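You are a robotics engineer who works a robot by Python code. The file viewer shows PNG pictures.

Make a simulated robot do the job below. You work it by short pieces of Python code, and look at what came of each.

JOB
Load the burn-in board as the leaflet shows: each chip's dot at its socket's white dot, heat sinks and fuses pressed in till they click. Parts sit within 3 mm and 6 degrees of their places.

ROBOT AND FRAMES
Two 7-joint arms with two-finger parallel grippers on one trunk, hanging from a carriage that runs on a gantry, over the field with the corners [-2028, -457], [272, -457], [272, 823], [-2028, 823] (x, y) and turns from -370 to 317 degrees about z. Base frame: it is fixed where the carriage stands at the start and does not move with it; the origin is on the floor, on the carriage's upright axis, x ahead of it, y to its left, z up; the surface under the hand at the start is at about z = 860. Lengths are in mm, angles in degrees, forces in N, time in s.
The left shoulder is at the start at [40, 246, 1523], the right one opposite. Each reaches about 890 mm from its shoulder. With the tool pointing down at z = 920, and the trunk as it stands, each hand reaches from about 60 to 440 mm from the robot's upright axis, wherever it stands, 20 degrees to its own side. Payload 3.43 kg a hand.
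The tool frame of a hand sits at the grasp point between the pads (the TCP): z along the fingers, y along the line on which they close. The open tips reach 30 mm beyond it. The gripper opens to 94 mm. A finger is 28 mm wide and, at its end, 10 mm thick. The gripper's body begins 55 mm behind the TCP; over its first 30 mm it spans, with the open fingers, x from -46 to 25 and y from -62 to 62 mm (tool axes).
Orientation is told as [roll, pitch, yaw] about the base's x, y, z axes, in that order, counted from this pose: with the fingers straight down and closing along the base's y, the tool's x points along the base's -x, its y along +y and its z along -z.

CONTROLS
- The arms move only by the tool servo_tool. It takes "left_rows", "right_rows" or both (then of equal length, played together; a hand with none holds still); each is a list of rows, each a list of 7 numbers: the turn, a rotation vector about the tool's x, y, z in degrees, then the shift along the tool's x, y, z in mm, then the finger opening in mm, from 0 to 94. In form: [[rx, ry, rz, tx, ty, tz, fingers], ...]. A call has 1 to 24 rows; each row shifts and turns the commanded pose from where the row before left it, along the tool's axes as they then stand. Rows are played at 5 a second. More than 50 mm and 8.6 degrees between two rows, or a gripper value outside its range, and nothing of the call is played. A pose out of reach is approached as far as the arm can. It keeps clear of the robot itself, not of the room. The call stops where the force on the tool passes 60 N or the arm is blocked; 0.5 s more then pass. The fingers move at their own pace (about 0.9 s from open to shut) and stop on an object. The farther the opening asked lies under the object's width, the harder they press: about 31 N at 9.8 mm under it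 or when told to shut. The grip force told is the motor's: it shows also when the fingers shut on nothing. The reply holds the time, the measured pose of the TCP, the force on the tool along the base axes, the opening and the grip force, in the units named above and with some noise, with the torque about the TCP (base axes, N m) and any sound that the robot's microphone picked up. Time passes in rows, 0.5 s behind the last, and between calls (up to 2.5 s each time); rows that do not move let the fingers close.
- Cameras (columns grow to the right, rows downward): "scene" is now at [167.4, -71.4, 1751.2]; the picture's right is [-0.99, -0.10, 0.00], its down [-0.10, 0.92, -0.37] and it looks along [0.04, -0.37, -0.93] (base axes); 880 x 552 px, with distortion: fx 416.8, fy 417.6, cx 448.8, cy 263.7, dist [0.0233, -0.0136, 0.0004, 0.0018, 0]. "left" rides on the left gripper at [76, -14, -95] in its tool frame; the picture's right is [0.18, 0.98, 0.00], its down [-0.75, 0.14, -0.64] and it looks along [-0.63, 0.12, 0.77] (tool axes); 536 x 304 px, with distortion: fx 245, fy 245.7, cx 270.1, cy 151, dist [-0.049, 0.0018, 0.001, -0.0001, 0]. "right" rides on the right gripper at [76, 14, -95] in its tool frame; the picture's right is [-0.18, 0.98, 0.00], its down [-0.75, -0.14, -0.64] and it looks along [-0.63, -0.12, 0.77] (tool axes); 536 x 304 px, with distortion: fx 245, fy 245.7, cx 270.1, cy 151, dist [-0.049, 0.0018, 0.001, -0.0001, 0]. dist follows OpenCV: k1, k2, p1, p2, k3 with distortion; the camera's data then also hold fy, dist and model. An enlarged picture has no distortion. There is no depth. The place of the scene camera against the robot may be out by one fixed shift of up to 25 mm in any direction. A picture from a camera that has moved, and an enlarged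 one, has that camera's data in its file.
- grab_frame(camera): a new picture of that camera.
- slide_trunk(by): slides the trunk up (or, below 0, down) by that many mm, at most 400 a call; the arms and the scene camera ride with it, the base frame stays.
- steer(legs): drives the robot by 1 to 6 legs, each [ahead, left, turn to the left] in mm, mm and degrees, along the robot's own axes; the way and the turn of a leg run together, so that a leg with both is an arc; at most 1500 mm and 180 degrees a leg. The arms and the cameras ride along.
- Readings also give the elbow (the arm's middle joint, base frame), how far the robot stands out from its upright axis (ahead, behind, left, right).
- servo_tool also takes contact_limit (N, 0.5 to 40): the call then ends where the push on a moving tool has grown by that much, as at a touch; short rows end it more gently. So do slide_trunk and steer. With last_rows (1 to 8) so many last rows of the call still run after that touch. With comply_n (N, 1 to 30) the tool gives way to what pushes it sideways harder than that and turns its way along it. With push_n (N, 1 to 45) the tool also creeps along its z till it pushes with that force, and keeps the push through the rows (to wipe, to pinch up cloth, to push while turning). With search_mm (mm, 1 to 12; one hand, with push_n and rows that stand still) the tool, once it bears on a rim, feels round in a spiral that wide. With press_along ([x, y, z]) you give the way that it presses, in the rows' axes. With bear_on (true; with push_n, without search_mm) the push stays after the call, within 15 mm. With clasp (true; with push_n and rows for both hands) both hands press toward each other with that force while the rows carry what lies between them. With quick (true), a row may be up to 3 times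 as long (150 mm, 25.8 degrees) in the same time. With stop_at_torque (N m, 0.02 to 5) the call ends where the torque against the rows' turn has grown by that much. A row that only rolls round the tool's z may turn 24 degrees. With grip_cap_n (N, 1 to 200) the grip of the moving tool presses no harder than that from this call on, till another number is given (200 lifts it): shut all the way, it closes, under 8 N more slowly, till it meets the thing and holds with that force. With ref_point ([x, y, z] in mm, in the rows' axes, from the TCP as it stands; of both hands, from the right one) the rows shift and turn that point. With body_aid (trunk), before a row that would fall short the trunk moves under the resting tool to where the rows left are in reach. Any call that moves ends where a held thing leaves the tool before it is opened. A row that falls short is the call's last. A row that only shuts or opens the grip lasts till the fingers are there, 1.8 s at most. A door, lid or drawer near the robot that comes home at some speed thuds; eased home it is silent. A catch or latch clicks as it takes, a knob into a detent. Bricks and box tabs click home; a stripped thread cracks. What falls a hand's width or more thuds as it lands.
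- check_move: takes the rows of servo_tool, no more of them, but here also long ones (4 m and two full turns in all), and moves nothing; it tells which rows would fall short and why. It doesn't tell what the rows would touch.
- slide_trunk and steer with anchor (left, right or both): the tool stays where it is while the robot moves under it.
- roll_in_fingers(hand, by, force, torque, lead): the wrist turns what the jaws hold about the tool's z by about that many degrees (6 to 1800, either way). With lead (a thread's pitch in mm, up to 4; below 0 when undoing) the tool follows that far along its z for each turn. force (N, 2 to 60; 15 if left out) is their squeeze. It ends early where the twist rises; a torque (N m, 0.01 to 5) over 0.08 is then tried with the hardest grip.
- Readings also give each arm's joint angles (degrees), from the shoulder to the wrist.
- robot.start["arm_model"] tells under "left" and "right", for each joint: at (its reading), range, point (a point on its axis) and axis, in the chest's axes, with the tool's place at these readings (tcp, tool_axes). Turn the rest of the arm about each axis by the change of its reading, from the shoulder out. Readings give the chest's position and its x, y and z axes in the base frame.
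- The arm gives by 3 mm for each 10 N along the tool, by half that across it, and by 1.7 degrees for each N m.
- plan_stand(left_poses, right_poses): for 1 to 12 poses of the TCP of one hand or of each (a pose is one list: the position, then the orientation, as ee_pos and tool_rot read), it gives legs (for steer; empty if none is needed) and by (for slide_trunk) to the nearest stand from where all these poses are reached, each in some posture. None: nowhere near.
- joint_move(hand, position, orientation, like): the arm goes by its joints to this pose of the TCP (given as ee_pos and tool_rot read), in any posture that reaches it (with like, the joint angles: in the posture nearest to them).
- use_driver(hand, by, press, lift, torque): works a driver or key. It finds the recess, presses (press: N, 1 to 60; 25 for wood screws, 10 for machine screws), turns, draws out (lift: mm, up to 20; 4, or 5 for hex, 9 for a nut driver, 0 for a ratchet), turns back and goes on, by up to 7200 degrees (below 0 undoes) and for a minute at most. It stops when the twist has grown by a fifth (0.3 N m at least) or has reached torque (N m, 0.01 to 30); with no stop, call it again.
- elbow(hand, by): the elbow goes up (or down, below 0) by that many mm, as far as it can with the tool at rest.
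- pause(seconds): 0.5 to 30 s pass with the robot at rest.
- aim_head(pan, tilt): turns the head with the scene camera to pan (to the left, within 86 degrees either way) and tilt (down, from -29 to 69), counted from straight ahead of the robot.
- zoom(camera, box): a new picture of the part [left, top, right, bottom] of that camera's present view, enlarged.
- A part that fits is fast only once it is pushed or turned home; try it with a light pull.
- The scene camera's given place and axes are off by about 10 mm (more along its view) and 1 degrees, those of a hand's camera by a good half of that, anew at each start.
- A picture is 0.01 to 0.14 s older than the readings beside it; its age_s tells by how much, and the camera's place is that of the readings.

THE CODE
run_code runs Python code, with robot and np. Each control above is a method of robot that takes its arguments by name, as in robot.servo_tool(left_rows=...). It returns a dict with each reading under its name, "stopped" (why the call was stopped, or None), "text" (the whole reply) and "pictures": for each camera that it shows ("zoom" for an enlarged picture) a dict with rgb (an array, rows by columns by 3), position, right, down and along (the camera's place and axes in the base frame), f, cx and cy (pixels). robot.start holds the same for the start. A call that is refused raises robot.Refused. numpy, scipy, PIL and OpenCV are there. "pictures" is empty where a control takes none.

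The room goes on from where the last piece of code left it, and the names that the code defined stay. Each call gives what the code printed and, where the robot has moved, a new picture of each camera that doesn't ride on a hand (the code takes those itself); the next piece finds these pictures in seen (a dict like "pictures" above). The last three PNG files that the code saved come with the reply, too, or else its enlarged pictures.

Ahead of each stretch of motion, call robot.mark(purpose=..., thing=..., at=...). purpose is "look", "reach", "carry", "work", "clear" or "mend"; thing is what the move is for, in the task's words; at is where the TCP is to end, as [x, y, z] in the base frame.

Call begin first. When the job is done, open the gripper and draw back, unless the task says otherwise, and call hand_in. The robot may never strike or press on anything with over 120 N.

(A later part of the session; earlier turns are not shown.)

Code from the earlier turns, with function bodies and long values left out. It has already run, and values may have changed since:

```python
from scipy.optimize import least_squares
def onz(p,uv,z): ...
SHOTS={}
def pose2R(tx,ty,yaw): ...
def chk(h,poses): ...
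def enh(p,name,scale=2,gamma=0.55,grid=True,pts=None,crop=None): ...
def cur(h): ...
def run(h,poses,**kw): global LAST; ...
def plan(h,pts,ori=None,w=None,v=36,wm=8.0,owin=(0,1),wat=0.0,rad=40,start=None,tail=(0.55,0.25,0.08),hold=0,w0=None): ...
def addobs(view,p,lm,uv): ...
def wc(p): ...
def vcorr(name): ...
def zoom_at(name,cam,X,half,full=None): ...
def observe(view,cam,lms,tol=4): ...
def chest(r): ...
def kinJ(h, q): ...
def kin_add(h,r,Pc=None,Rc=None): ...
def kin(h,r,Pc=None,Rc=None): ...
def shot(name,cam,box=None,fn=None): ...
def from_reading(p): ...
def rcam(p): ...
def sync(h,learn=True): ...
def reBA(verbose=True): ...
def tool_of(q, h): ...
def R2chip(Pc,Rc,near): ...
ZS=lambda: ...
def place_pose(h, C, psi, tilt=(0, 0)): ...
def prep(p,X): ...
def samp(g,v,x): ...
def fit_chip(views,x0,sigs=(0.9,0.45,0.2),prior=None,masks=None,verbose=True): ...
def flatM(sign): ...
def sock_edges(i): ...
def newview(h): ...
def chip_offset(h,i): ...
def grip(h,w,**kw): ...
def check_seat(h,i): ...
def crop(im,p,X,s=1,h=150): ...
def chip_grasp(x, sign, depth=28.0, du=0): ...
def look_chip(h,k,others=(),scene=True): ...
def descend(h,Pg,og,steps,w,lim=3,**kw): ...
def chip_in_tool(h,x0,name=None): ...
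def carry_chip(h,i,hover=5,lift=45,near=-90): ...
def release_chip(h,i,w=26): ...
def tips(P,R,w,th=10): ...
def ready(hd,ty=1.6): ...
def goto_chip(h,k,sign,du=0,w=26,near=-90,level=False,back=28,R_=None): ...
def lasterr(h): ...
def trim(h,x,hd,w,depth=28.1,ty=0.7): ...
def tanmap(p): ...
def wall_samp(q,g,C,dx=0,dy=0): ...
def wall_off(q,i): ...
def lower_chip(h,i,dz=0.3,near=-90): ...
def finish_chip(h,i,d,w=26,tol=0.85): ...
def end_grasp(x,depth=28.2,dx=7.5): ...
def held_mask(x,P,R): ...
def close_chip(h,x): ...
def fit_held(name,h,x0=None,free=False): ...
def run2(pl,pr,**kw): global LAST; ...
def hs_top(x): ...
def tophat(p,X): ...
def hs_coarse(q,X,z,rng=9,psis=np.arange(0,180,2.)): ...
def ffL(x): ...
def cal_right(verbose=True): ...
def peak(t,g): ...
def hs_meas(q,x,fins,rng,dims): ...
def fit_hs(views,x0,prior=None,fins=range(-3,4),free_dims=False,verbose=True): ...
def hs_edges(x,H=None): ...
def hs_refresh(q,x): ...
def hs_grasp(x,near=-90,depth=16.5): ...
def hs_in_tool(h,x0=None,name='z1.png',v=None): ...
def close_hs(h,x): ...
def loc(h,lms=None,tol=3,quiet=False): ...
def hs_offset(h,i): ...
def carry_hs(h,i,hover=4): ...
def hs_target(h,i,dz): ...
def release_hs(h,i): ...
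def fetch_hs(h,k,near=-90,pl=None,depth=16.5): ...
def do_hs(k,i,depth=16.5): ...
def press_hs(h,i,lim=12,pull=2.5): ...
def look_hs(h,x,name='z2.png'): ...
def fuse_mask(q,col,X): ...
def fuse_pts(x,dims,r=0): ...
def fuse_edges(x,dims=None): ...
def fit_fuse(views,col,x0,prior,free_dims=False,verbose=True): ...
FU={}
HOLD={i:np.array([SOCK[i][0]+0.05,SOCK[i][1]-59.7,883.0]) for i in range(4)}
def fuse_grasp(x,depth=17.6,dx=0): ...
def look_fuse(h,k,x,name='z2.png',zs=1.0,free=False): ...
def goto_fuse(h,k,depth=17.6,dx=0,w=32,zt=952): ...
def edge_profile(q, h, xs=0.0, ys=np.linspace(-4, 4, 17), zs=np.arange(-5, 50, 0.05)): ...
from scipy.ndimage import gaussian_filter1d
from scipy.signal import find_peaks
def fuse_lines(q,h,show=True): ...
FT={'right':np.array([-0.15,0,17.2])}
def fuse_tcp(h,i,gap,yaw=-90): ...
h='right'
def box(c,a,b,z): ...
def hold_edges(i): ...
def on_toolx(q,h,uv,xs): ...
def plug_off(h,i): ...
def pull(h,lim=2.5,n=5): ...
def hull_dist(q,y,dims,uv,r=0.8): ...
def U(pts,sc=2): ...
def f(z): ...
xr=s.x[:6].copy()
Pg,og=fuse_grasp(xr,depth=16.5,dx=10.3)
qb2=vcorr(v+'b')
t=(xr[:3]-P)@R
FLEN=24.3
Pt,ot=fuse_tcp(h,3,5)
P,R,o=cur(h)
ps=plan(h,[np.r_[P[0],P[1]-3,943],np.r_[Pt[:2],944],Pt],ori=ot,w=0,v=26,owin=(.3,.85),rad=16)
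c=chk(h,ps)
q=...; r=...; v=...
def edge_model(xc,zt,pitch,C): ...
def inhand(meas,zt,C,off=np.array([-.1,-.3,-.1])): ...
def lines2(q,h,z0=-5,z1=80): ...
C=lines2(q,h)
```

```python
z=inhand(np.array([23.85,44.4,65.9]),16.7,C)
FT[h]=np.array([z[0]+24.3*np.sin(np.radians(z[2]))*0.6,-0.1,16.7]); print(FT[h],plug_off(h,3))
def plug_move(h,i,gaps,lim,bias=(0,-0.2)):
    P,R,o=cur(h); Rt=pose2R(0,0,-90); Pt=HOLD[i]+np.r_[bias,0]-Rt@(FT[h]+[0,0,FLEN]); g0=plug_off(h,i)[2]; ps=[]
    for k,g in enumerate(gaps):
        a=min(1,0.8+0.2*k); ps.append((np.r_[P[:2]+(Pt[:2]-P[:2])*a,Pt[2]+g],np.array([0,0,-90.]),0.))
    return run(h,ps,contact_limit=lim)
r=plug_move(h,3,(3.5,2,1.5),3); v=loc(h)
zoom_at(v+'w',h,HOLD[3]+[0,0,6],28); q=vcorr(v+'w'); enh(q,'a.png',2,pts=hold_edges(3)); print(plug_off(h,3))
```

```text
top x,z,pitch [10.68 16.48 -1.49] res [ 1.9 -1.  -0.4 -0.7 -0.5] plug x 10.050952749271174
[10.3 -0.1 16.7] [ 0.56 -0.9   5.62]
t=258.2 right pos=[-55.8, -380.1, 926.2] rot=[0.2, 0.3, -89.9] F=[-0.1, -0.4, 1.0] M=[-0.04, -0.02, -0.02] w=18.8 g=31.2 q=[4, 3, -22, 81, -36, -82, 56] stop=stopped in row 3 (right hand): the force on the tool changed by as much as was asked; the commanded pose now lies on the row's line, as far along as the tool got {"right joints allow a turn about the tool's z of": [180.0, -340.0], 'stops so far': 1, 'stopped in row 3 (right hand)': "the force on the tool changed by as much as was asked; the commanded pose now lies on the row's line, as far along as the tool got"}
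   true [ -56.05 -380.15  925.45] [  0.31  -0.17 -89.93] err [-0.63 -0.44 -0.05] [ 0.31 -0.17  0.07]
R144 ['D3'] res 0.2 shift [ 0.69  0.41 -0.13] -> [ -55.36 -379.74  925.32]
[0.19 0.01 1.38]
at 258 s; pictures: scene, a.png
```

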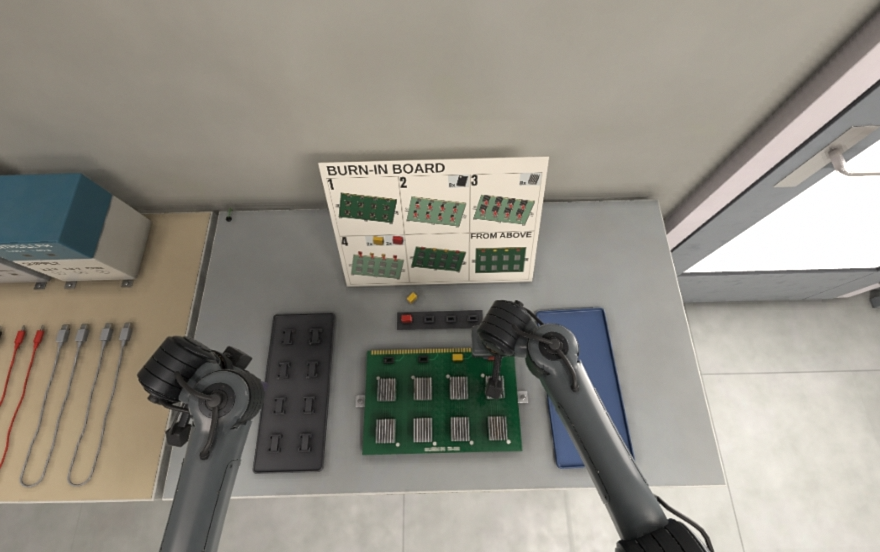

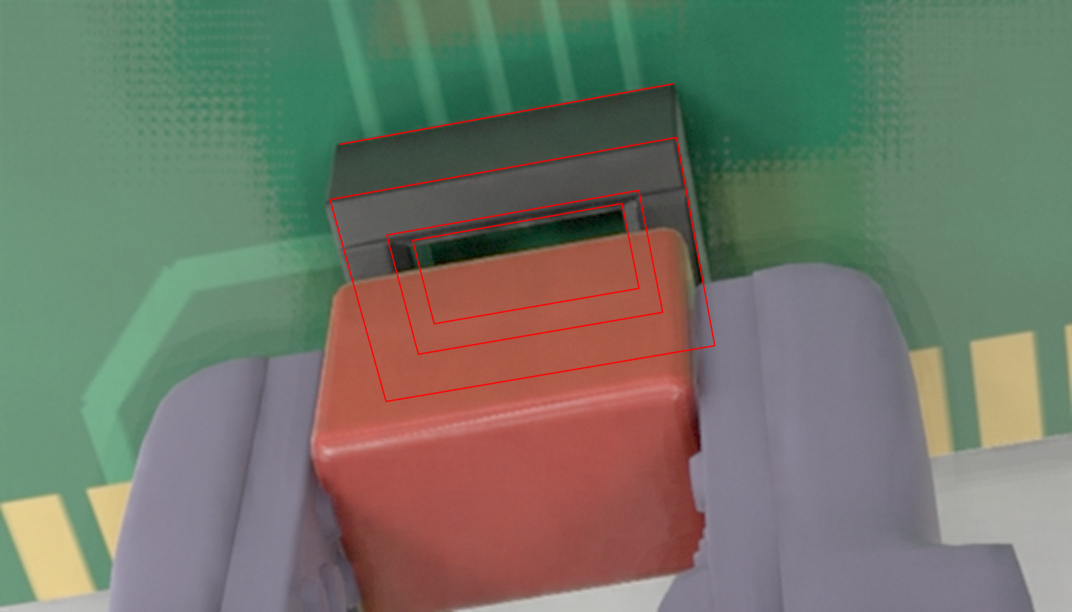

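```python
C=lines2(q,h)
r=plug_move(h,3,(0.6,-0.6,-1.8,-3,-4),5); v=loc(h)
zoom_at(v+'w',h,HOLD[3]+[0,0,7],30); q=vcorr(v+'w'); enh(q,'a.png',2,pts=hold_edges(3)); print(plug_off(h,3)); C=lines2(q,h)
```

```text
sat [(23.9, 3.7), (43.05, -0.6), (44.1, -0.7), (44.75, 1.0), (65.35, -1.4), (66.65, 0.9), (69.3, -3.0), (78.95, 1.1)]
lum [(21.45, 3.2), (23.8, -7.4), (43.05, 1.2), (44.1, 1.6), (44.75, -1.9), (45.85, -1.1), (65.85, -3.4), (69.55, 1.6)]
r-g [(23.9, 2.5), (44.85, 0.6), (46.1, -1.0), (65.65, -3.5)]
t=259.8 right pos=[-55.8, -379.0, 922.1] rot=[-0.3, -0.4, -89.9] F=[0.8, -2.0, -1.2] M=[-0.11, -0.03, 0.01] w=18.8 g=31.3 q=[4, 4, -24, 81, -35, -82, 57] stop=stopped in row 5 (right hand): the force on the tool changed by as much as was asked; the commanded pose now lies on the row's line, as far along as the tool got {"right joints allow a turn about the tool's z of": [180.0, -340.0], 'stops so far': 1, 'stopped in row 5 (right hand)': "the force on the tool changed by as much as was asked; the commanded pose now lies on the row's line, as far along as the tool got"}
   true [ -55.94 -379.02  922.2 ] [ -0.4    0.33 -89.93] err [-0.52  0.69  2.2 ] [-0.4   0.33  0.07]
R145 ['D3'] res 0.1 shift [ 0.43 -0.15  0.05] -> [ -55.51 -379.17  922.25]
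[-0.32  0.04 -1.82]
sat [(23.95, 3.6), (43.1, -0.6), (44.05, -0.6), (44.75, 1.0), (65.4, -1.5), (67.0, -2.6), (74.65, 1.3)]
lum [(15.0, 3.4), (23.8, -6.4), (43.1, 1.2), (44.1, 1.3), (44.75, -1.7), (45.85, -1.1), (65.9, -2.8)]
r-g [(23.9, 2.2), (44.85, 0.5), (46.1, -1.1), (65.6, -2.9)]
at 260 s; pictures: scene, a.png
```

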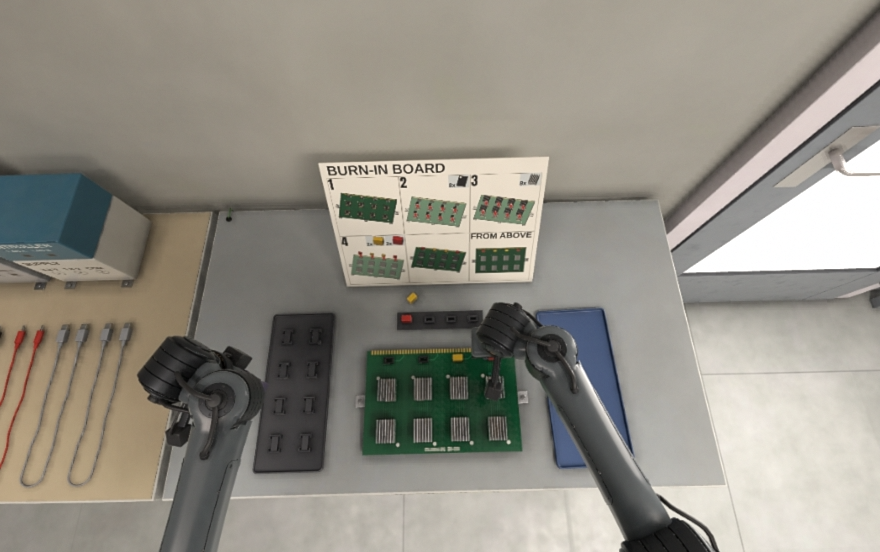

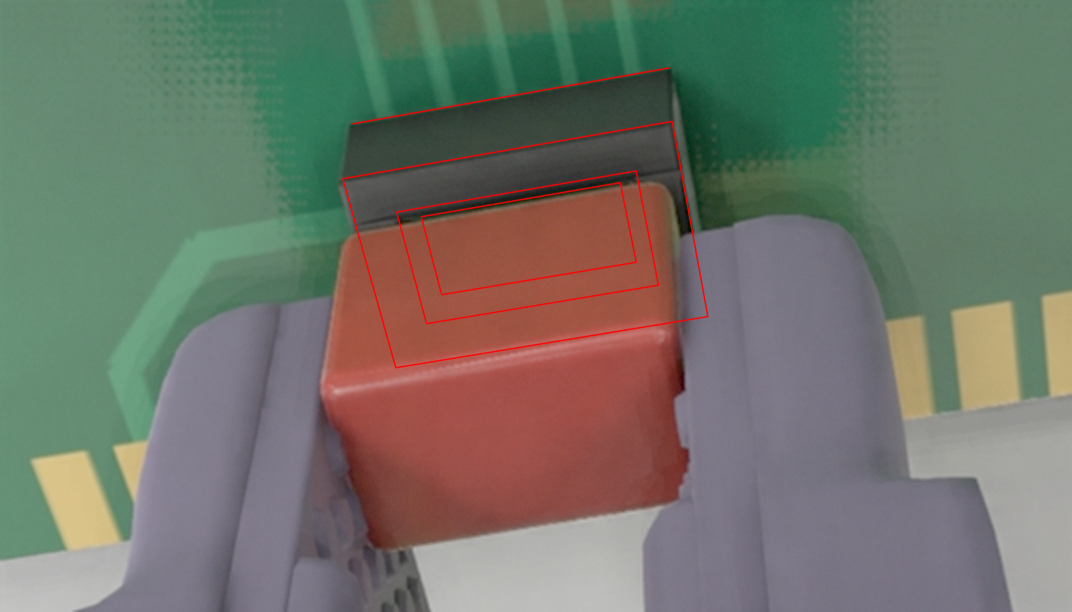

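```python
P,R,o=cur(h)
robot.mark(purpose='work',thing='red fuse',at=[float(a) for a in P-[0,0,4.6]])
ps=[(P+np.array([0.1,-.5,-dz]),np.array([0,0,-90.]),0.) for dz in np.arange(1,12.1,1.375)]
r=run(h,ps,contact_limit=14); v=loc(h); print('plug end',plug_off(h,3), r.get('heard'))
if r.get('heard')=='snap':
    r=pull(h); v=loc(h); print('plug end',plug_off(h,3))
zoom_at(v+'w',h,HOLD[3]+[0,0,7],30); q=vcorr(v+'w'); enh(q,'a.png',2); C=lines2(q,h)
```

```text
t=261.9 right pos=[-55.4, -379.3, 917.9] rot=[0.1, 0.2, -89.7] F=[0.9, -1.0, 0.4] M=[0.01, -0.03, -0.02] w=18.8 g=30.5 q=[4, 4, -23, 80, -35, -81, 56] stop=stopped in row 8 (right hand): the force on the tool changed by as much as was asked; the commanded pose now lies on the row's line, as far along as the tool got {"right joints allow a turn about the tool's z of": [170.0, -340.0], 'heard': 'snap', 'stops so far': 1, 'stopped in row 8 (right hand)': "the force on the tool changed by as much as was asked; the commanded pose now lies on the row's line, as far along as the tool got"}
   true [ -55.05 -379.69  917.88] [  0.2   -0.08 -89.77] err [ 0.36 -0.02  7.63] [ 0.2  -0.08  0.23]
R146 ['D3'] res 0.0 shift [-0.02  0.09 -0.03] -> [ -55.07 -379.6   917.85]
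plug end [ 0.36  0.05 -6.11] snap
t=263.0 right pos=[-55.6, -379.3, 917.9] rot=[0.2, 0.2, -89.9] F=[2.1, 0.5, -1.1] M=[-0.04, -0.1, 0.0] w=18.8 g=30.9 q=[4, 4, -23, 80, -36, -81, 56] stop=stopped in row 3 (right hand): the force on the tool changed by as much as was asked; the commanded pose now lies on the row's line, as far along as the tool got {"right joints allow a turn about the tool's z of": [170.0, -340.0], 'stops so far': 1, 'stopped in row 3 (right hand)': "the force on the tool changed by as much as was asked; the commanded pose now lies on the row's line, as far along as the tool got"}
   true [ -55.35 -379.41  917.49] [  0.24  -0.19 -89.9 ] err [-0.27  0.2  -3.36] [ 0.03 -0.12 -0.13]
rose [-0.27  0.2  -0.36] heard None
R147 ['D3'] res 0.1 shift [ 0.09 -0.25  0.08] -> [ -55.26 -379.65  917.57]
plug end [ 0.29  0.02 -6.39]
sat [(23.95, 3.4), (43.05, -0.6), (44.05, -0.6), (44.75, 1.1), (65.35, -0.9), (66.3, -3.1), (69.25, 1.3), (78.4, 1.6), (79.15, 1.4)]
lum [(10.75, 3.8), (11.35, 3.8), (23.85, -5.5), (43.05, 1.3), (44.05, 1.4), (44.7, -2.0), (45.85, -1.1), (65.75, -2.1), (78.75, 0.8)]
r-g [(23.9, 2.4), (44.85, 0.5), (46.1, -1.1), (65.65, -2.7), (69.2, -0.4), (78.95, -1.3)]
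at 263 s; pictures: scene, a.png
```

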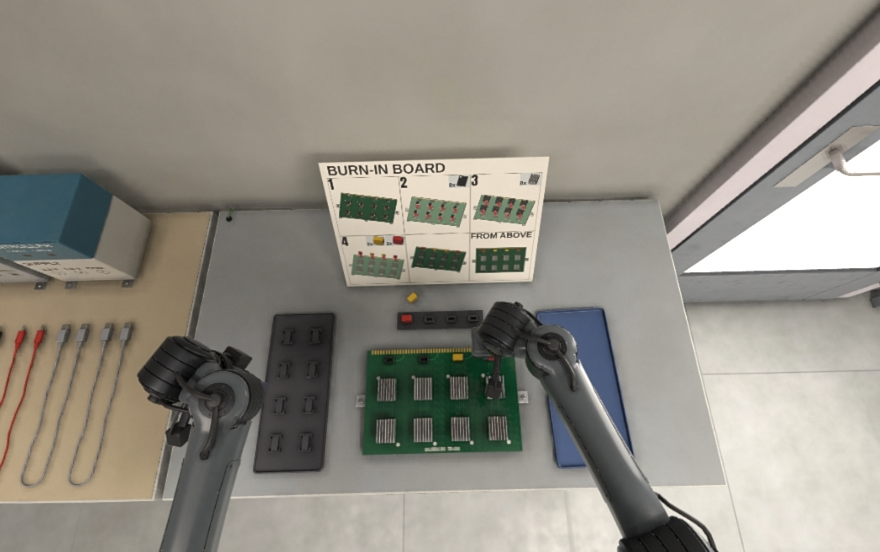

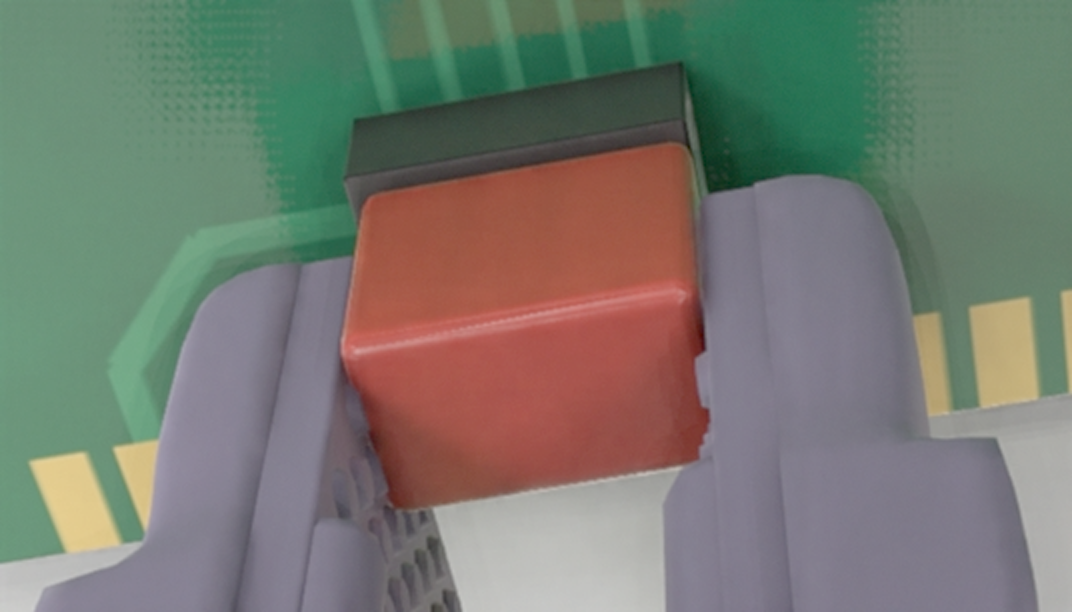

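```python
qs=wc(shot('sc_now2','scene'))
def ray(q,uv):
    X=onz(q,np.array([uv],float),860.)[0]; d=X-q['position']; return d/np.linalg.norm(d)
b1,b2=onz(qs,np.array([[347,287.]]),860.)[0],onz(qs,np.array([[531,281.]]),860.)[0]; Wd=np.linalg.norm(b1-b2)
for z in np.arange(900,1100,2.):
    t1,t2=onz(qs,np.array([[319,163.]]),z)[0],onz(qs,np.array([[549,157.]]),z)[0]
    if np.linalg.norm(t1-t2)<Wd: break
print(b1,b2,t1,t2,Wd)
zoom_at('S11Ya','scene',np.array([113,-504,880.]),16); q=wc(SHOTS['S11Ya'])
x0=np.array([113.5,-503.7,884.3,0,0,45]); y,inl=fit_fuse([q],'Y',x0,(x0,np.array([9,9,.2,.3,.3,30]))); FU['Ya']=y.copy(); enh(q,'a.png',1,pts=fuse_edges(y))
zoom_at('S11Ra','scene',np.array([124.5,-457,884.]),16); q=wc(SHOTS['S11Ra'])
x0=np.array([124.5,-457,889,0,0,0]); y2,inl=fit_fuse([q],'R',x0,(x0,np.array([9,9,.2,.3,.3,30]))); enh(q,'b.png',1,pts=fuse_edges(y2))
xa=y.copy(); xa[3:5]=0; Pg,og=fuse_grasp(xa,depth=16.5); pre=np.r_[Pg[:2],925]
PL,_,oL=cur('left'); PR,_,oR=cur('right')
pl=plan('left',[np.r_[pre[0]+12,pre[1]+22,975],pre],ori=og,w=32,wat=0,v=34,owin=(.05,.85),rad=34); print(len(pl)); chk('left',pl)
pr=[(PR,oR,32.),(PR,oR,32.)]+plan('right',[np.r_[PR[:2],965],np.array([-270,-320,1010.])],ori=[0,0,-75],w=32,w0=32,v=34,owin=(.25,1),rad=26); print(len(pr)); chk('right',pr)
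for a in pl: print(np.round(a[0]),np.round(a[1]),a[2])
for a in pr: print(np.round(a[0]),np.round(a[1]),a[2])
```

```text
[ 263.89 -539.4   860.  ] [-155.88 -541.27  860.  ] [ 270.09 -708.   1098.  ] [-165.45 -705.66 1098.  ] 419.77315203065245
fuse [ 113.05 -504.03  884.28   -0.58    0.19   44.72] [58]
fuse [ 124.31 -456.74  889.05    1.38    0.17    0.24] [57]
15
every row is in reach
13
every row is in reach
[ 378. -328. 1007.] [  -0.   -0. -120.] 32.0
[ 350. -345. 1004.] [  -0.   -0. -115.] 32.0
[ 323. -362. 1000.] [  -0.   -0. -107.] 32.0
[ 299. -376.  997.] [ -0.  -0. -99.] 32.0
[ 277. -390.  994.] [ -0.  -0. -92.] 32.0
[ 256. -403.  992.] [ -0.  -0. -84.] 32.0
[ 234. -416.  989.] [ -0.  -0. -76.] 32.0
[ 213. -429.  986.] [ -0.  -0. -68.] 32.0
[ 189. -443.  983.] [ -0.  -0. -61.] 32.0
[ 163. -459.  980.] [ -0.  -0. -53.] 32.0
[ 136. -476.  973.] [ -0.  -0. -46.] 32.0
[ 120. -493.  951.] [  0.   0. -45.] 32.0
[ 115. -500.  935.] [  0.   0. -45.] 32.0
[ 114. -503.  927.] [  0.   0. -45.] 32.0
[ 113. -504.  925.] [  0.   0. -45.] 32.0
[ -55. -380.  918.] [  0.  -0. -90.] 32.0
[ -55. -380.  918.] [  0.  -0. -90.] 32.0
[ -55. -380.  934.] [  0.  -0. -90.] 32.0
[ -64. -377.  963.] [  0.  -0. -90.] 32.0
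[ -93. -369.  973.] [  0.  -0. -89.] 32.0
[-123. -361.  979.] [  0.  -0. -87.] 32.0
[-153. -352.  986.] [  0.  -0. -85.] 32.0
[-183. -344.  992.] [  0.  -0. -82.] 32.0
[-213. -336.  998.] [  0.  -0. -79.] 32.0
[-244. -327. 1004.] [  0.  -0. -77.] 32.0
[-260. -323. 1008.] [  0.  -0. -76.] 32.0
[-268. -321. 1009.] [  0.  -0. -75.] 32.0
[-270. -320. 1010.] [  0.   0. -75.] 32.0
at 263 s; pictures: scene, a.png, b.png
```

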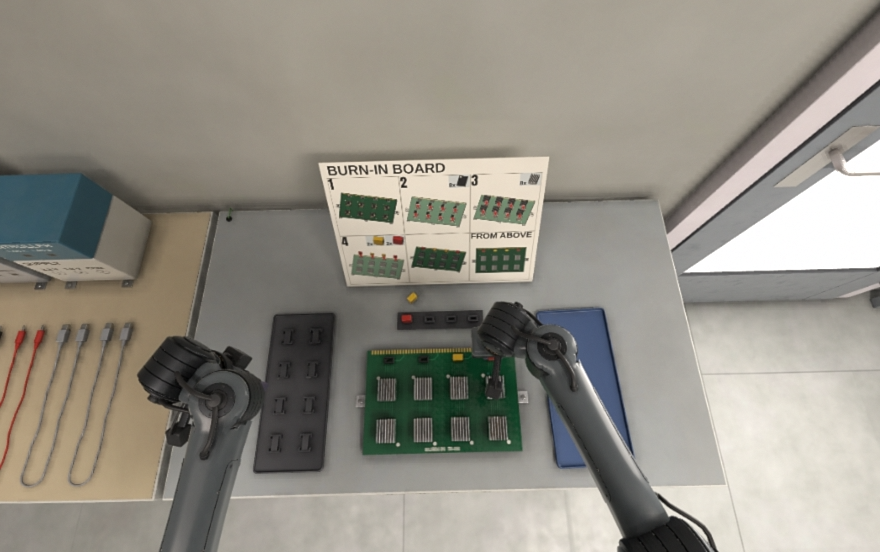

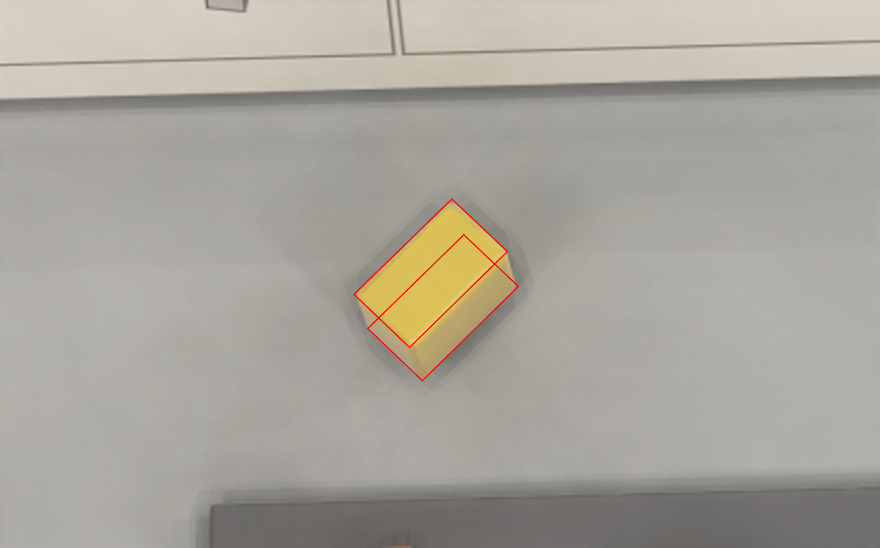

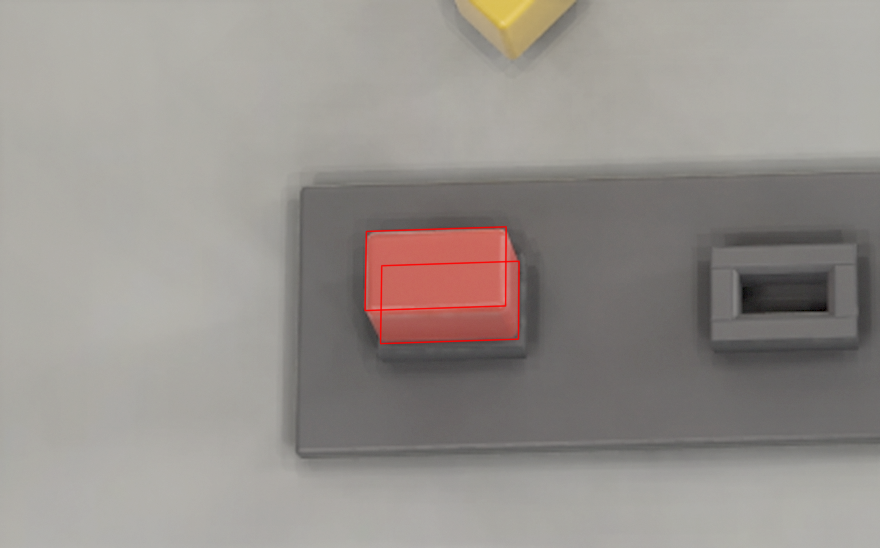

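```python
robot.mark(purpose='reach',thing='yellow fuse',at=[float(a) for a in Pg])
r=run2(pl,pr); h='left'
v=loc(h) 
zoom_at(v+'u',h,xa[:3]-[0,0,8],40); q=vcorr(v+'u')
y,inl=fit_fuse([q],'Y',xa,(xa,np.array([9,9,.3,.3,.3,30]))); enh(q,'a.png',2,pts=fuse_edges(y)); enh(vcorr(v),'b.png',2)
P,R,o=cur(h); print('in tool',(y[:3]-P)@R)
```

```text
t=267.9 left pos=[112.7, -504.4, 925.2] rot=[-0.1, -0.3, -45.4] F=[0.1, 0.5, 0.4] M=[-0.01, -0.02, -0.03] w=32.1 g=0.0 q=[20, -11, -16, 55, 20, -77, 45] stop=None {"left joints allow a turn about the tool's z of": [360.0, -10.0], "right joints allow a turn about the tool's z of": [240.0, 0.0], 'stops so far': 1}
   true [ 112.53 -504.64  925.32] [ -0.2   -0.18 -45.42] err [-0.52 -0.61  0.32] [-0.2  -0.18 -0.14]
t=267.9 right pos=[-269.6, -320.7, 1012.2] rot=[-0.3, 0.0, -74.9] F=[-1.3, 0.6, -0.8] M=[-0.02, -0.01, 0.01] w=32.0 g=0.1 q=[-8, -12, 28, 110, -50, -99, 3] stop=None {"left joints allow a turn about the tool's z of": [360.0, -10.0], "right joints allow a turn about the tool's z of": [240.0, 0.0], 'stops so far': 1}
   true [-269.74 -320.45 1012.1 ] [ -0.04   0.33 -75.04] err [ 0.26 -0.45  2.1 ] [-0.04  0.33 -0.04]
L148 no dots
fuse [ 113.24 -504.86  883.42   -0.91    0.05   44.88] [60]
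in tool [-0.47  0.36 41.9 ]
at 268 s; pictures: scene, a.png, b.png
```

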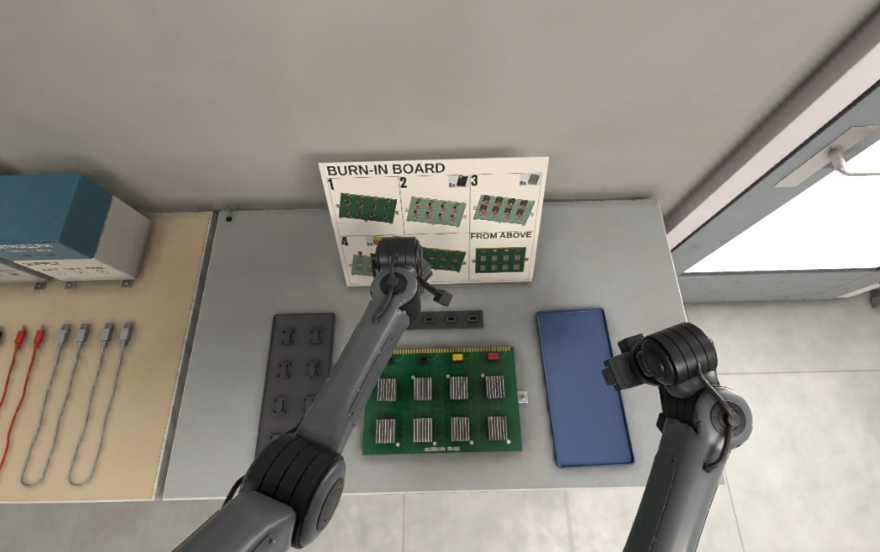

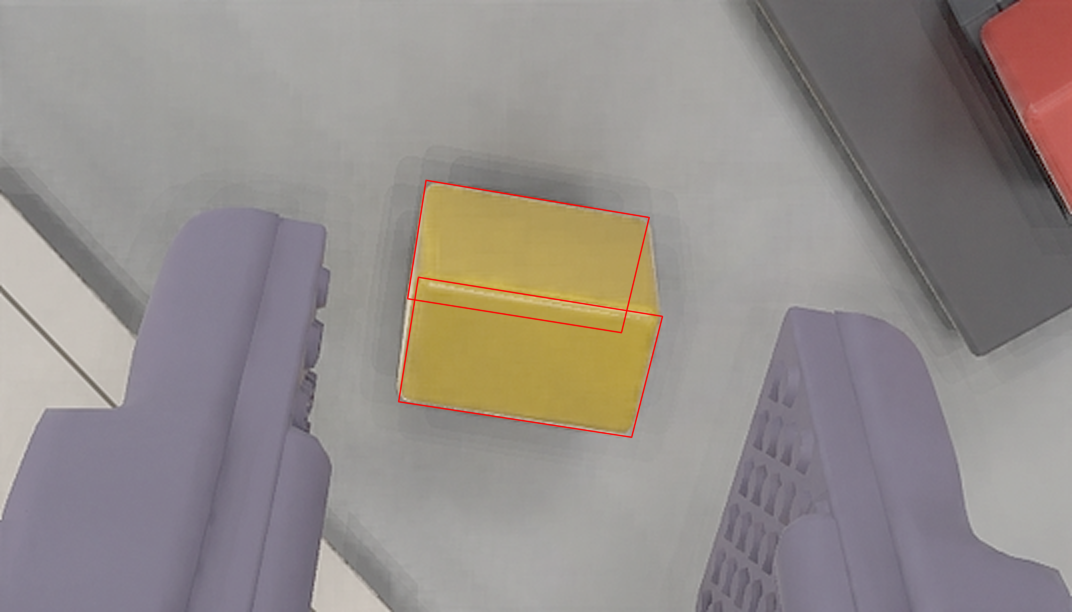

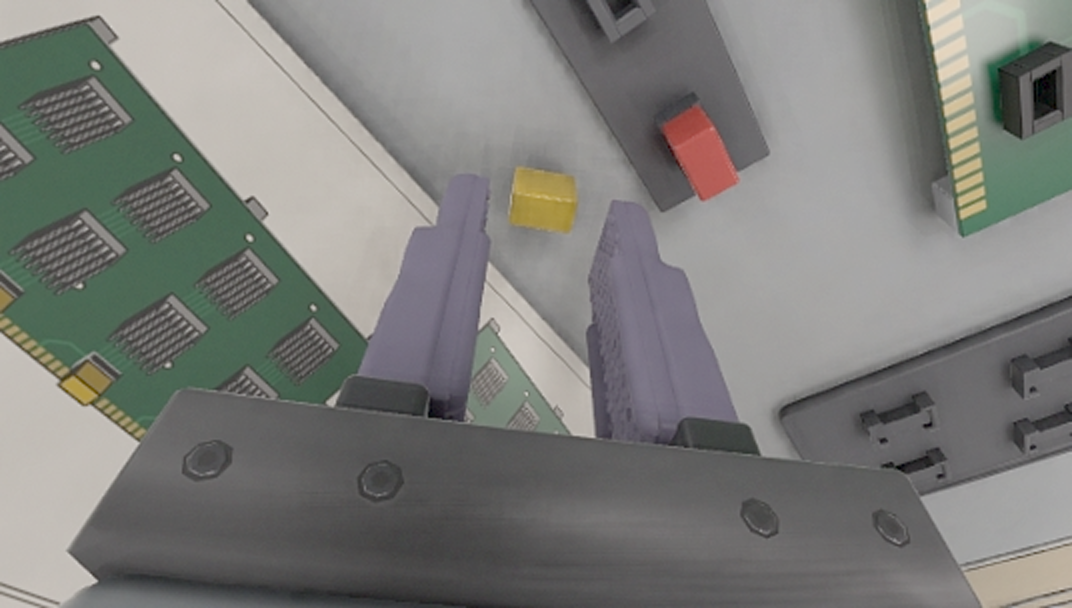

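```python
def along_ray(q,y,z):
    y=y.copy(); d=y[:3]-q['position']; y[:3]=q['position']+d*(z-q['position'][2])/d[2]; y[3:5]=0; return y
xa=along_ray(q,y,884.2); print(xa)
Pg,og=fuse_grasp(xa,depth=16.5)
r=descend(h,Pg+0.3*lasterr(h),og,(14,6,2,0),32)
v=newview(h); shot(v,h); zoom_at(v+'u',h,xa[:3]-[0,0,8],40); q=wc(SHOTS[v+'u'])
y,inl=fit_fuse([q],'Y',xa,(xa,np.array([9,9,.3,.3,.3,30]))); enh(q,'a.png',2,pts=fuse_edges(y)); y=along_ray(q,y,884.2)
P,R=tool_of(q,h); t=(y[:3]-P)@R; print('in tool',t); C=lines2(q,h,z1=55)
if not r['stopped'] and abs(t[1])<1.0:
    r=grip(h,0,grip_cap_n=200)
    v=newview(h); shot(v,h); zoom_at(v+'u',h,xa[:3]-[0,0,8],40); q=wc(SHOTS[v+'u']); enh(q,'b.png',2); C=lines2(q,h,z1=55); print(C)
```

```text
[ 112.88 -504.6   884.2     0.      0.     44.88]
t=269.3 left pos=[112.8, -504.8, 901.4] rot=[0.2, 0.4, -44.9] F=[-0.8, 0.0, 0.4] M=[-0.04, -0.01, -0.01] w=32.1 g=0.0 q=[22, -12, -13, 48, 18, -72, 46] stop=None {"left joints allow a turn about the tool's z of": [360.0, -10.0], 'stops so far': 1}
   true [ 112.67 -503.99  901.13] [  0.36   0.15 -44.96] err [-0.05  0.79  0.33] [0.36 0.15 0.16]
fuse [ 113.81 -505.29  882.86   -0.43    0.15   44.9 ] [60]
in tool [-0.91 -0.32 16.92]
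sat [(8.5, 4.1), (23.4, -1.2), (24.6, 0.8), (42.45, -2.4), (43.25, -2.6)]
lum [(8.15, 2.7), (8.6, -2.1), (23.4, 2.1), (23.95, -0.7), (24.6, -1.0), (25.6, -0.8), (42.3, 1.1), (42.9, -4.3)]
r-g [(8.4, 1.4), (42.75, -1.1)]
t=270.0 left pos=[112.7, -504.9, 901.4] rot=[0.2, 0.4, -44.9] F=[0.4, -0.3, -0.3] M=[0.0, 0.01, -0.02] w=19.1 g=31.1 q=[22, -12, -13, 48, 18, -72, 46] stop=None {'left_mean force': [0.2, -0.02, -0.24], 'right_mean force': [-0.03, -0.13, 0.08], "left joints allow a turn about the tool's z of": [360.0, -10.0], 'stops so far': 1}
   true [ 112.64 -504.14  901.24] [  0.36   0.15 -44.96] err [-0.03 -0.15  0.11] [-0.  0.  0.]
sat [(8.45, 4.0), (23.35, -1.4), (23.95, 0.8), (24.55, 0.8), (42.5, -2.5), (43.2, -2.3)]
lum [(8.1, 2.0), (8.55, -2.2), (23.4, 2.3), (23.95, -0.8), (24.55, -0.9), (25.5, -0.8), (42.35, 1.0), (42.9, -3.4)]
r-g [(8.35, 1.3), (25.7, -0.3), (42.75, -0.9)]
[ 74.12 -13.22 -90.81]
at 270 s; pictures: scene, a.png, b.png
```

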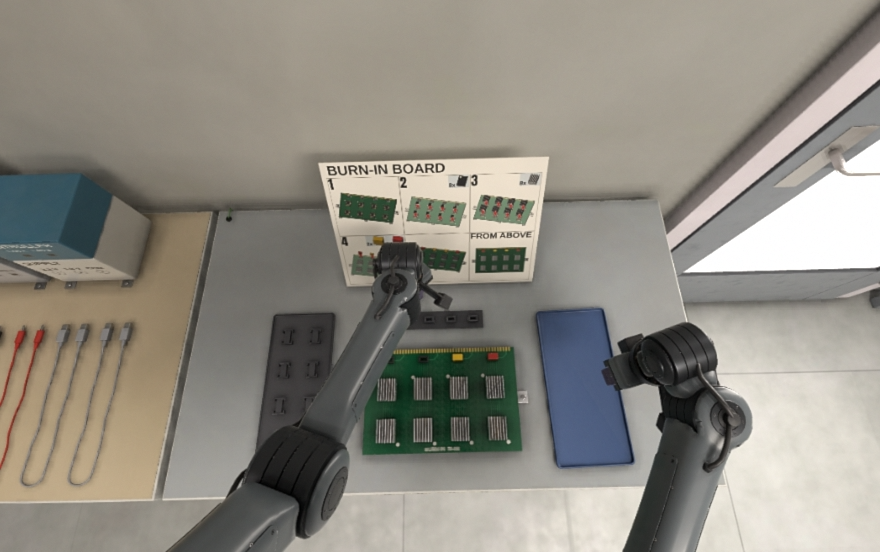

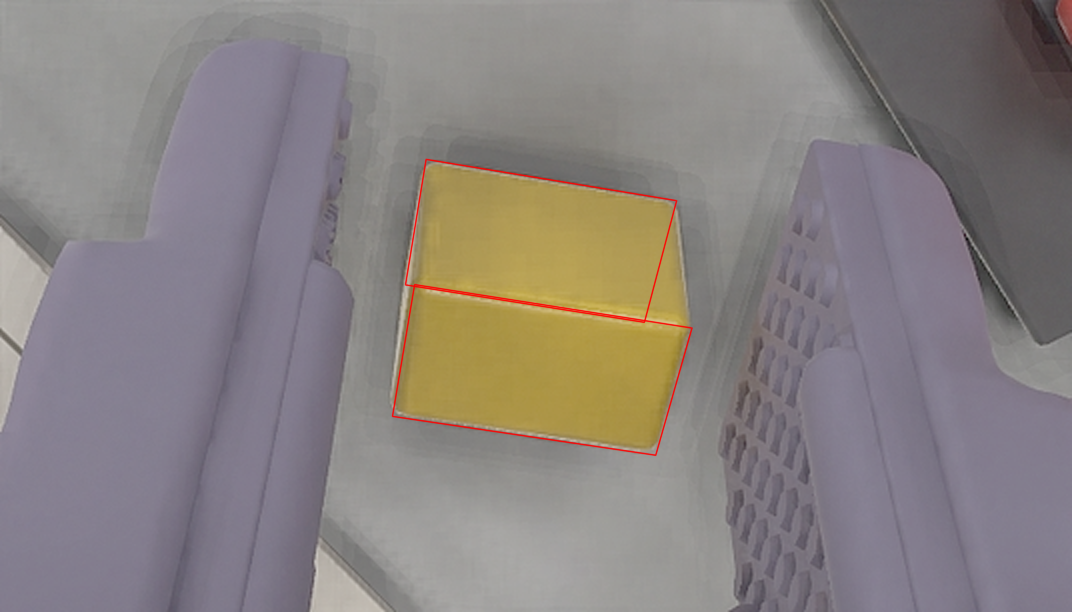

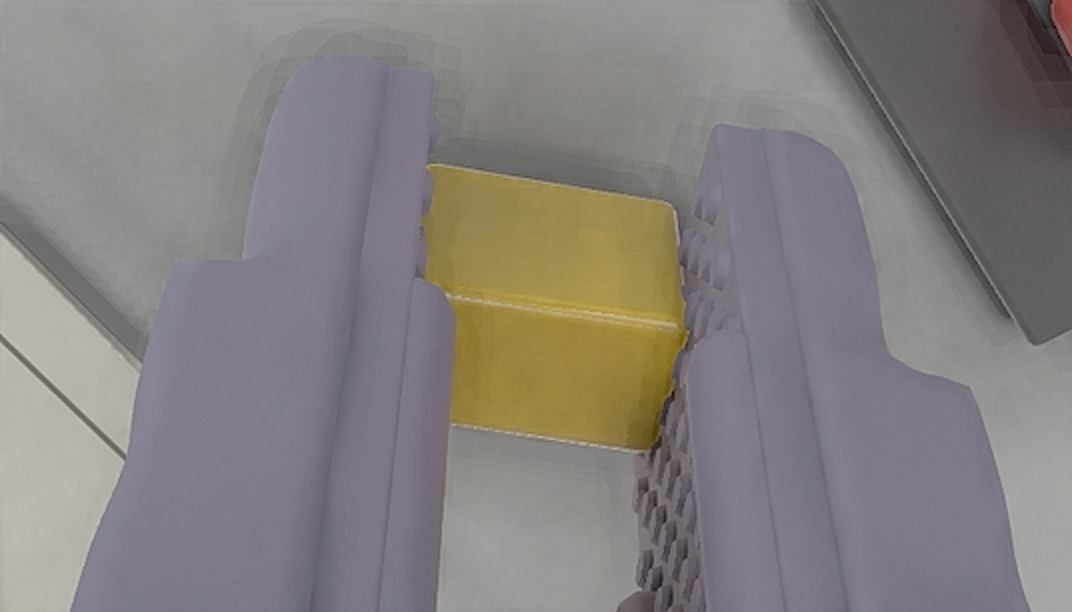

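```python
z=inhand(np.array([8.35,24.0,42.9]),17.0,C)
FT[h]=np.array([z[0]+24.3*np.sin(np.radians(z[2]))*0.6,0,z[1]]); print(FT[h])
Pt,ot=fuse_tcp(h,1,5.5); P,R,o=cur(h); print(Pt)
ps=plan(h,[np.r_[P[0],P[1]+3,948],np.r_[Pt[:2],948],Pt],ori=ot,w=0,v=32,owin=(.2,.85),rad=20); c=chk(h,ps)
for p_ in ps: print(np.round(p_[0],1),np.round(p_[1],1),p_[2])
if 'every row is in reach' in c['text']:
    robot.mark(purpose='carry',thing='yellow fuse',at=[float(a) for a in fuse_tcp(h,1,-6.3)[0]])
    r=run(h,ps); v=loc(h)
    zoom_at(v+'w',h,HOLD[1]+[0,0,8],32); q=vcorr(v+'w'); enh(q,'a.png',2,pts=hold_edges(1)); enh(vcorr(v),'b.png',2)
    print(plug_off(h,1)); C=lines2(q,h)
```

```text
top x,z,pitch [-0.77 16.9  -0.71] res [ 1.1 -0.5 -0.2 -0.3 -0.2] plug x -1.0718489929178112
[-0.95  0.   16.9 ]
[  88.4  -368.36  929.7 ]
every row is in reach
[ 112.6 -503.2  915.9] [  0.4   0.2 -45. ] 0.0
[ 111.7 -496.1  943.4] [  0.3   0.1 -46.6] 0.0
[ 107.9 -475.2  948. ] [  0.3   0.1 -53.9] 0.0
[ 104.7 -457.6  948. ] [  0.2   0.1 -61.2] 0.0
[ 101.7 -441.2  948. ] [  0.2   0.1 -68.6] 0.0
[  98.7 -424.6  948. ] [  0.1   0.  -75.9] 0.0
[  95.3 -406.3  948. ] [  0.1   0.  -83.3] 0.0
[  90.8 -381.6  947.6] [  0.   0. -90.] 0.0
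[  88.5 -369.   939.3] [  0.   0. -90.] 0.0
[  88.4 -368.4  932. ] [  0.   0. -90.] 0.0
[  88.4 -368.4  929.7] [  0.   0. -90.] 0.0
t=272.6 left pos=[85.7, -367.3, 928.6] rot=[0.0, -0.3, -90.0] F=[-0.4, 0.4, 0.3] M=[-0.01, 0.02, 0.04] w=19.1 g=31.3 q=[0, -1, -31, 84, 8, -84, 25] stop=None {"left joints allow a turn about the tool's z of": [350.0, -100.0], 'stops so far': 1}
   true [  86.6  -368.93  928.91] [ -0.36   0.04 -89.94] err [-1.8  -0.56 -0.79] [-0.36  0.04  0.06]
L151 ['D2'] res 0.3 shift [ 0.19  1.19 -0.59] -> [  86.79 -367.74  928.31]
[-1.63  0.4   4.12]
sat [(8.4, 3.8), (23.8, -0.7), (24.4, 1.1), (42.35, -2.1), (43.05, -2.5), (43.55, 1.8), (44.25, 1.3), (44.75, -1.4), (45.25, 1.4), (46.6, -1.3), (48.3, -1.8), (55.8, 1.5), (63.7, 2.0), (64.55, 1.5)]
lum [(5.3, 3.8), (8.4, -7.5), (23.8, 1.5), (24.4, -1.2), (42.75, -4.2), (48.6, 4.2), (49.25, -2.2), (50.0, 1.3), (55.6, -1.5)]
r-g [(8.25, 1.2), (25.55, -0.4), (42.45, -1.1), (43.3, 0.4), (44.7, -0.3), (45.25, 0.4), (55.95, -0.4), (64.3, -1.4)]
at 273 s; pictures: scene, a.png, b.png
```

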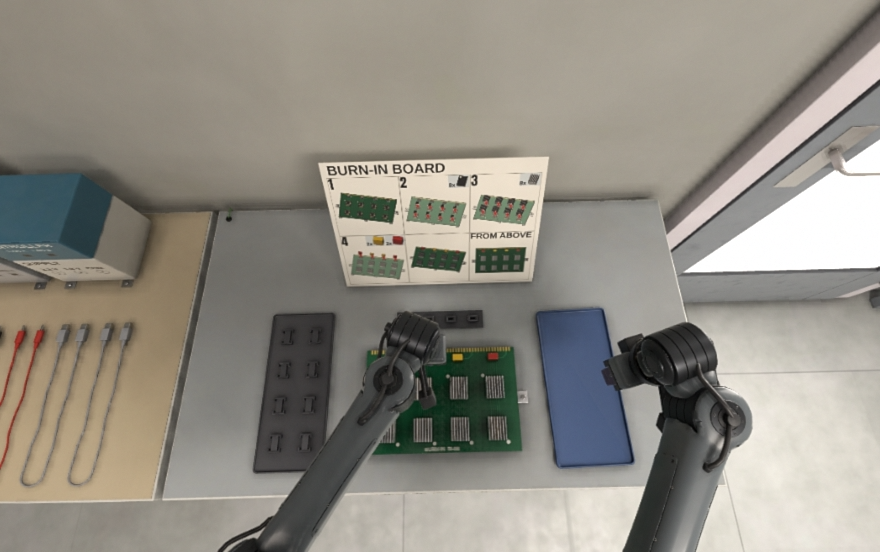

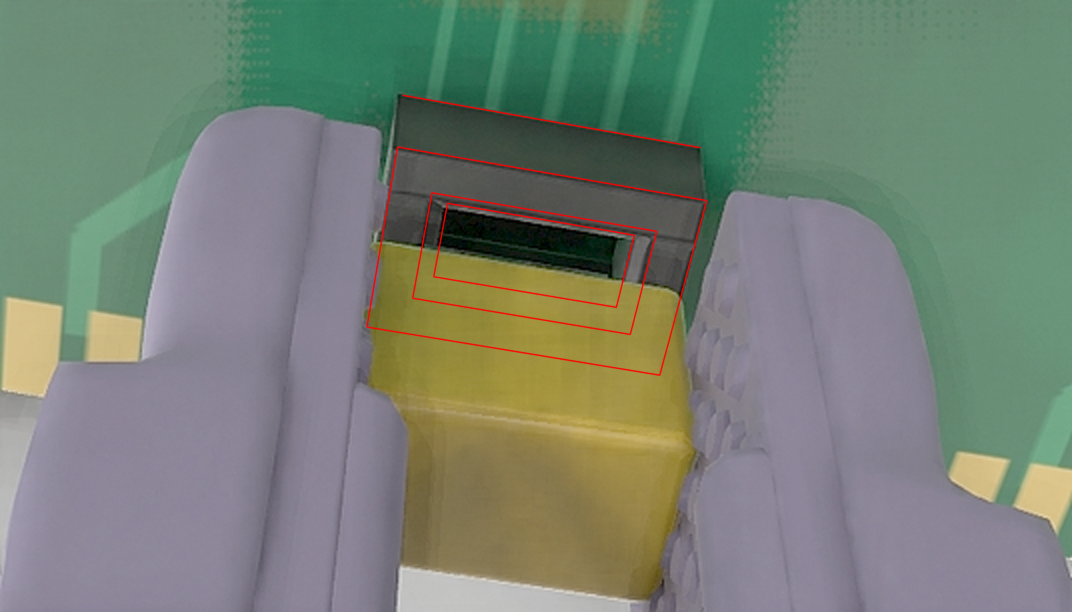

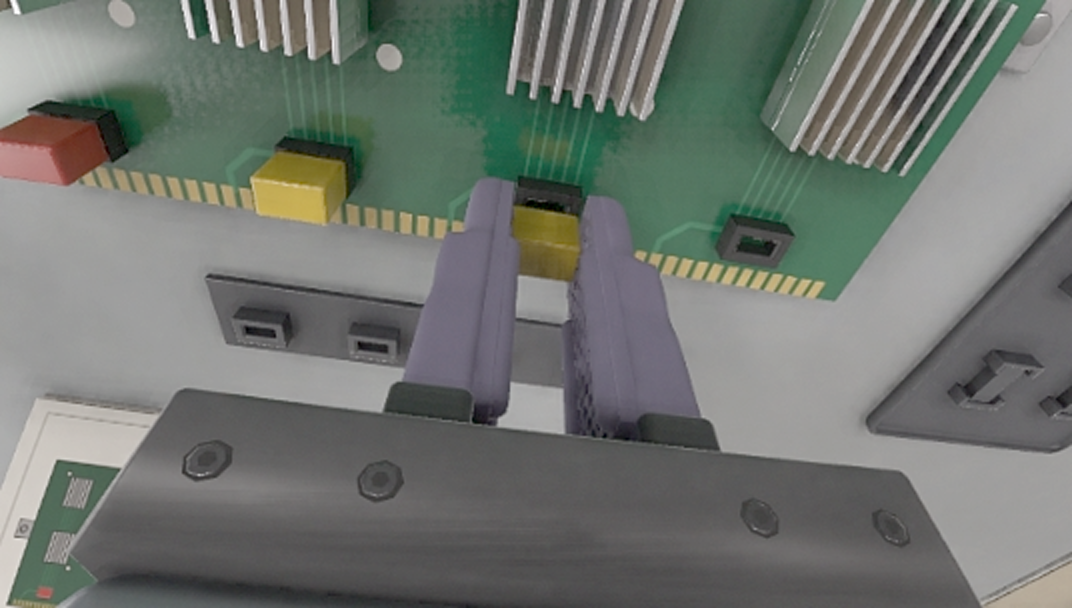

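```python
print(on_toolx(q,h,U([(682,310)])[0],FT[h][0]+4.95),on_toolx(q,h,U([(692,445)])[0],FT[h][0]+4.95),on_toolx(q,h,U([(373,245)])[0],FT[h][0]+4.95))
r=plug_move(h,1,(3.2,2.2,2.0),4); v=loc(h)
zoom_at(v+'w',h,HOLD[1]+[0,0,4],24); q=vcorr(v+'w'); enh(q,'a.png',2,pts=hold_edges(1)); enh(q,'b.png',2,gamma=.4); print(plug_off(h,1))
```

```text
[ 4.    9.93 33.21] [ 4.    9.72 18.33] [ 4.   -9.36 34.84]
t=273.7 left pos=[90.3, -371.0, 926.0] rot=[0.0, 0.2, -90.0] F=[0.3, 0.1, 0.1] M=[0.0, 0.02, -0.02] w=19.1 g=30.8 q=[0, -1, -30, 84, 8, -84, 24] stop=None {"left joints allow a turn about the tool's z of": [350.0, -100.0], 'stops so far': 1}
   true [  90.69 -370.66  926.27] [  0.2   -0.02 -89.99] err [ 2.29 -2.09  0.07] [ 0.2  -0.02  0.01]
L152 ['D2'] res 0.2 shift [-0.49  0.97 -0.24] -> [  90.19 -369.69  926.03]
[ 1.79 -1.16  1.83]
at 274 s; pictures: scene, a.png, b.png
```

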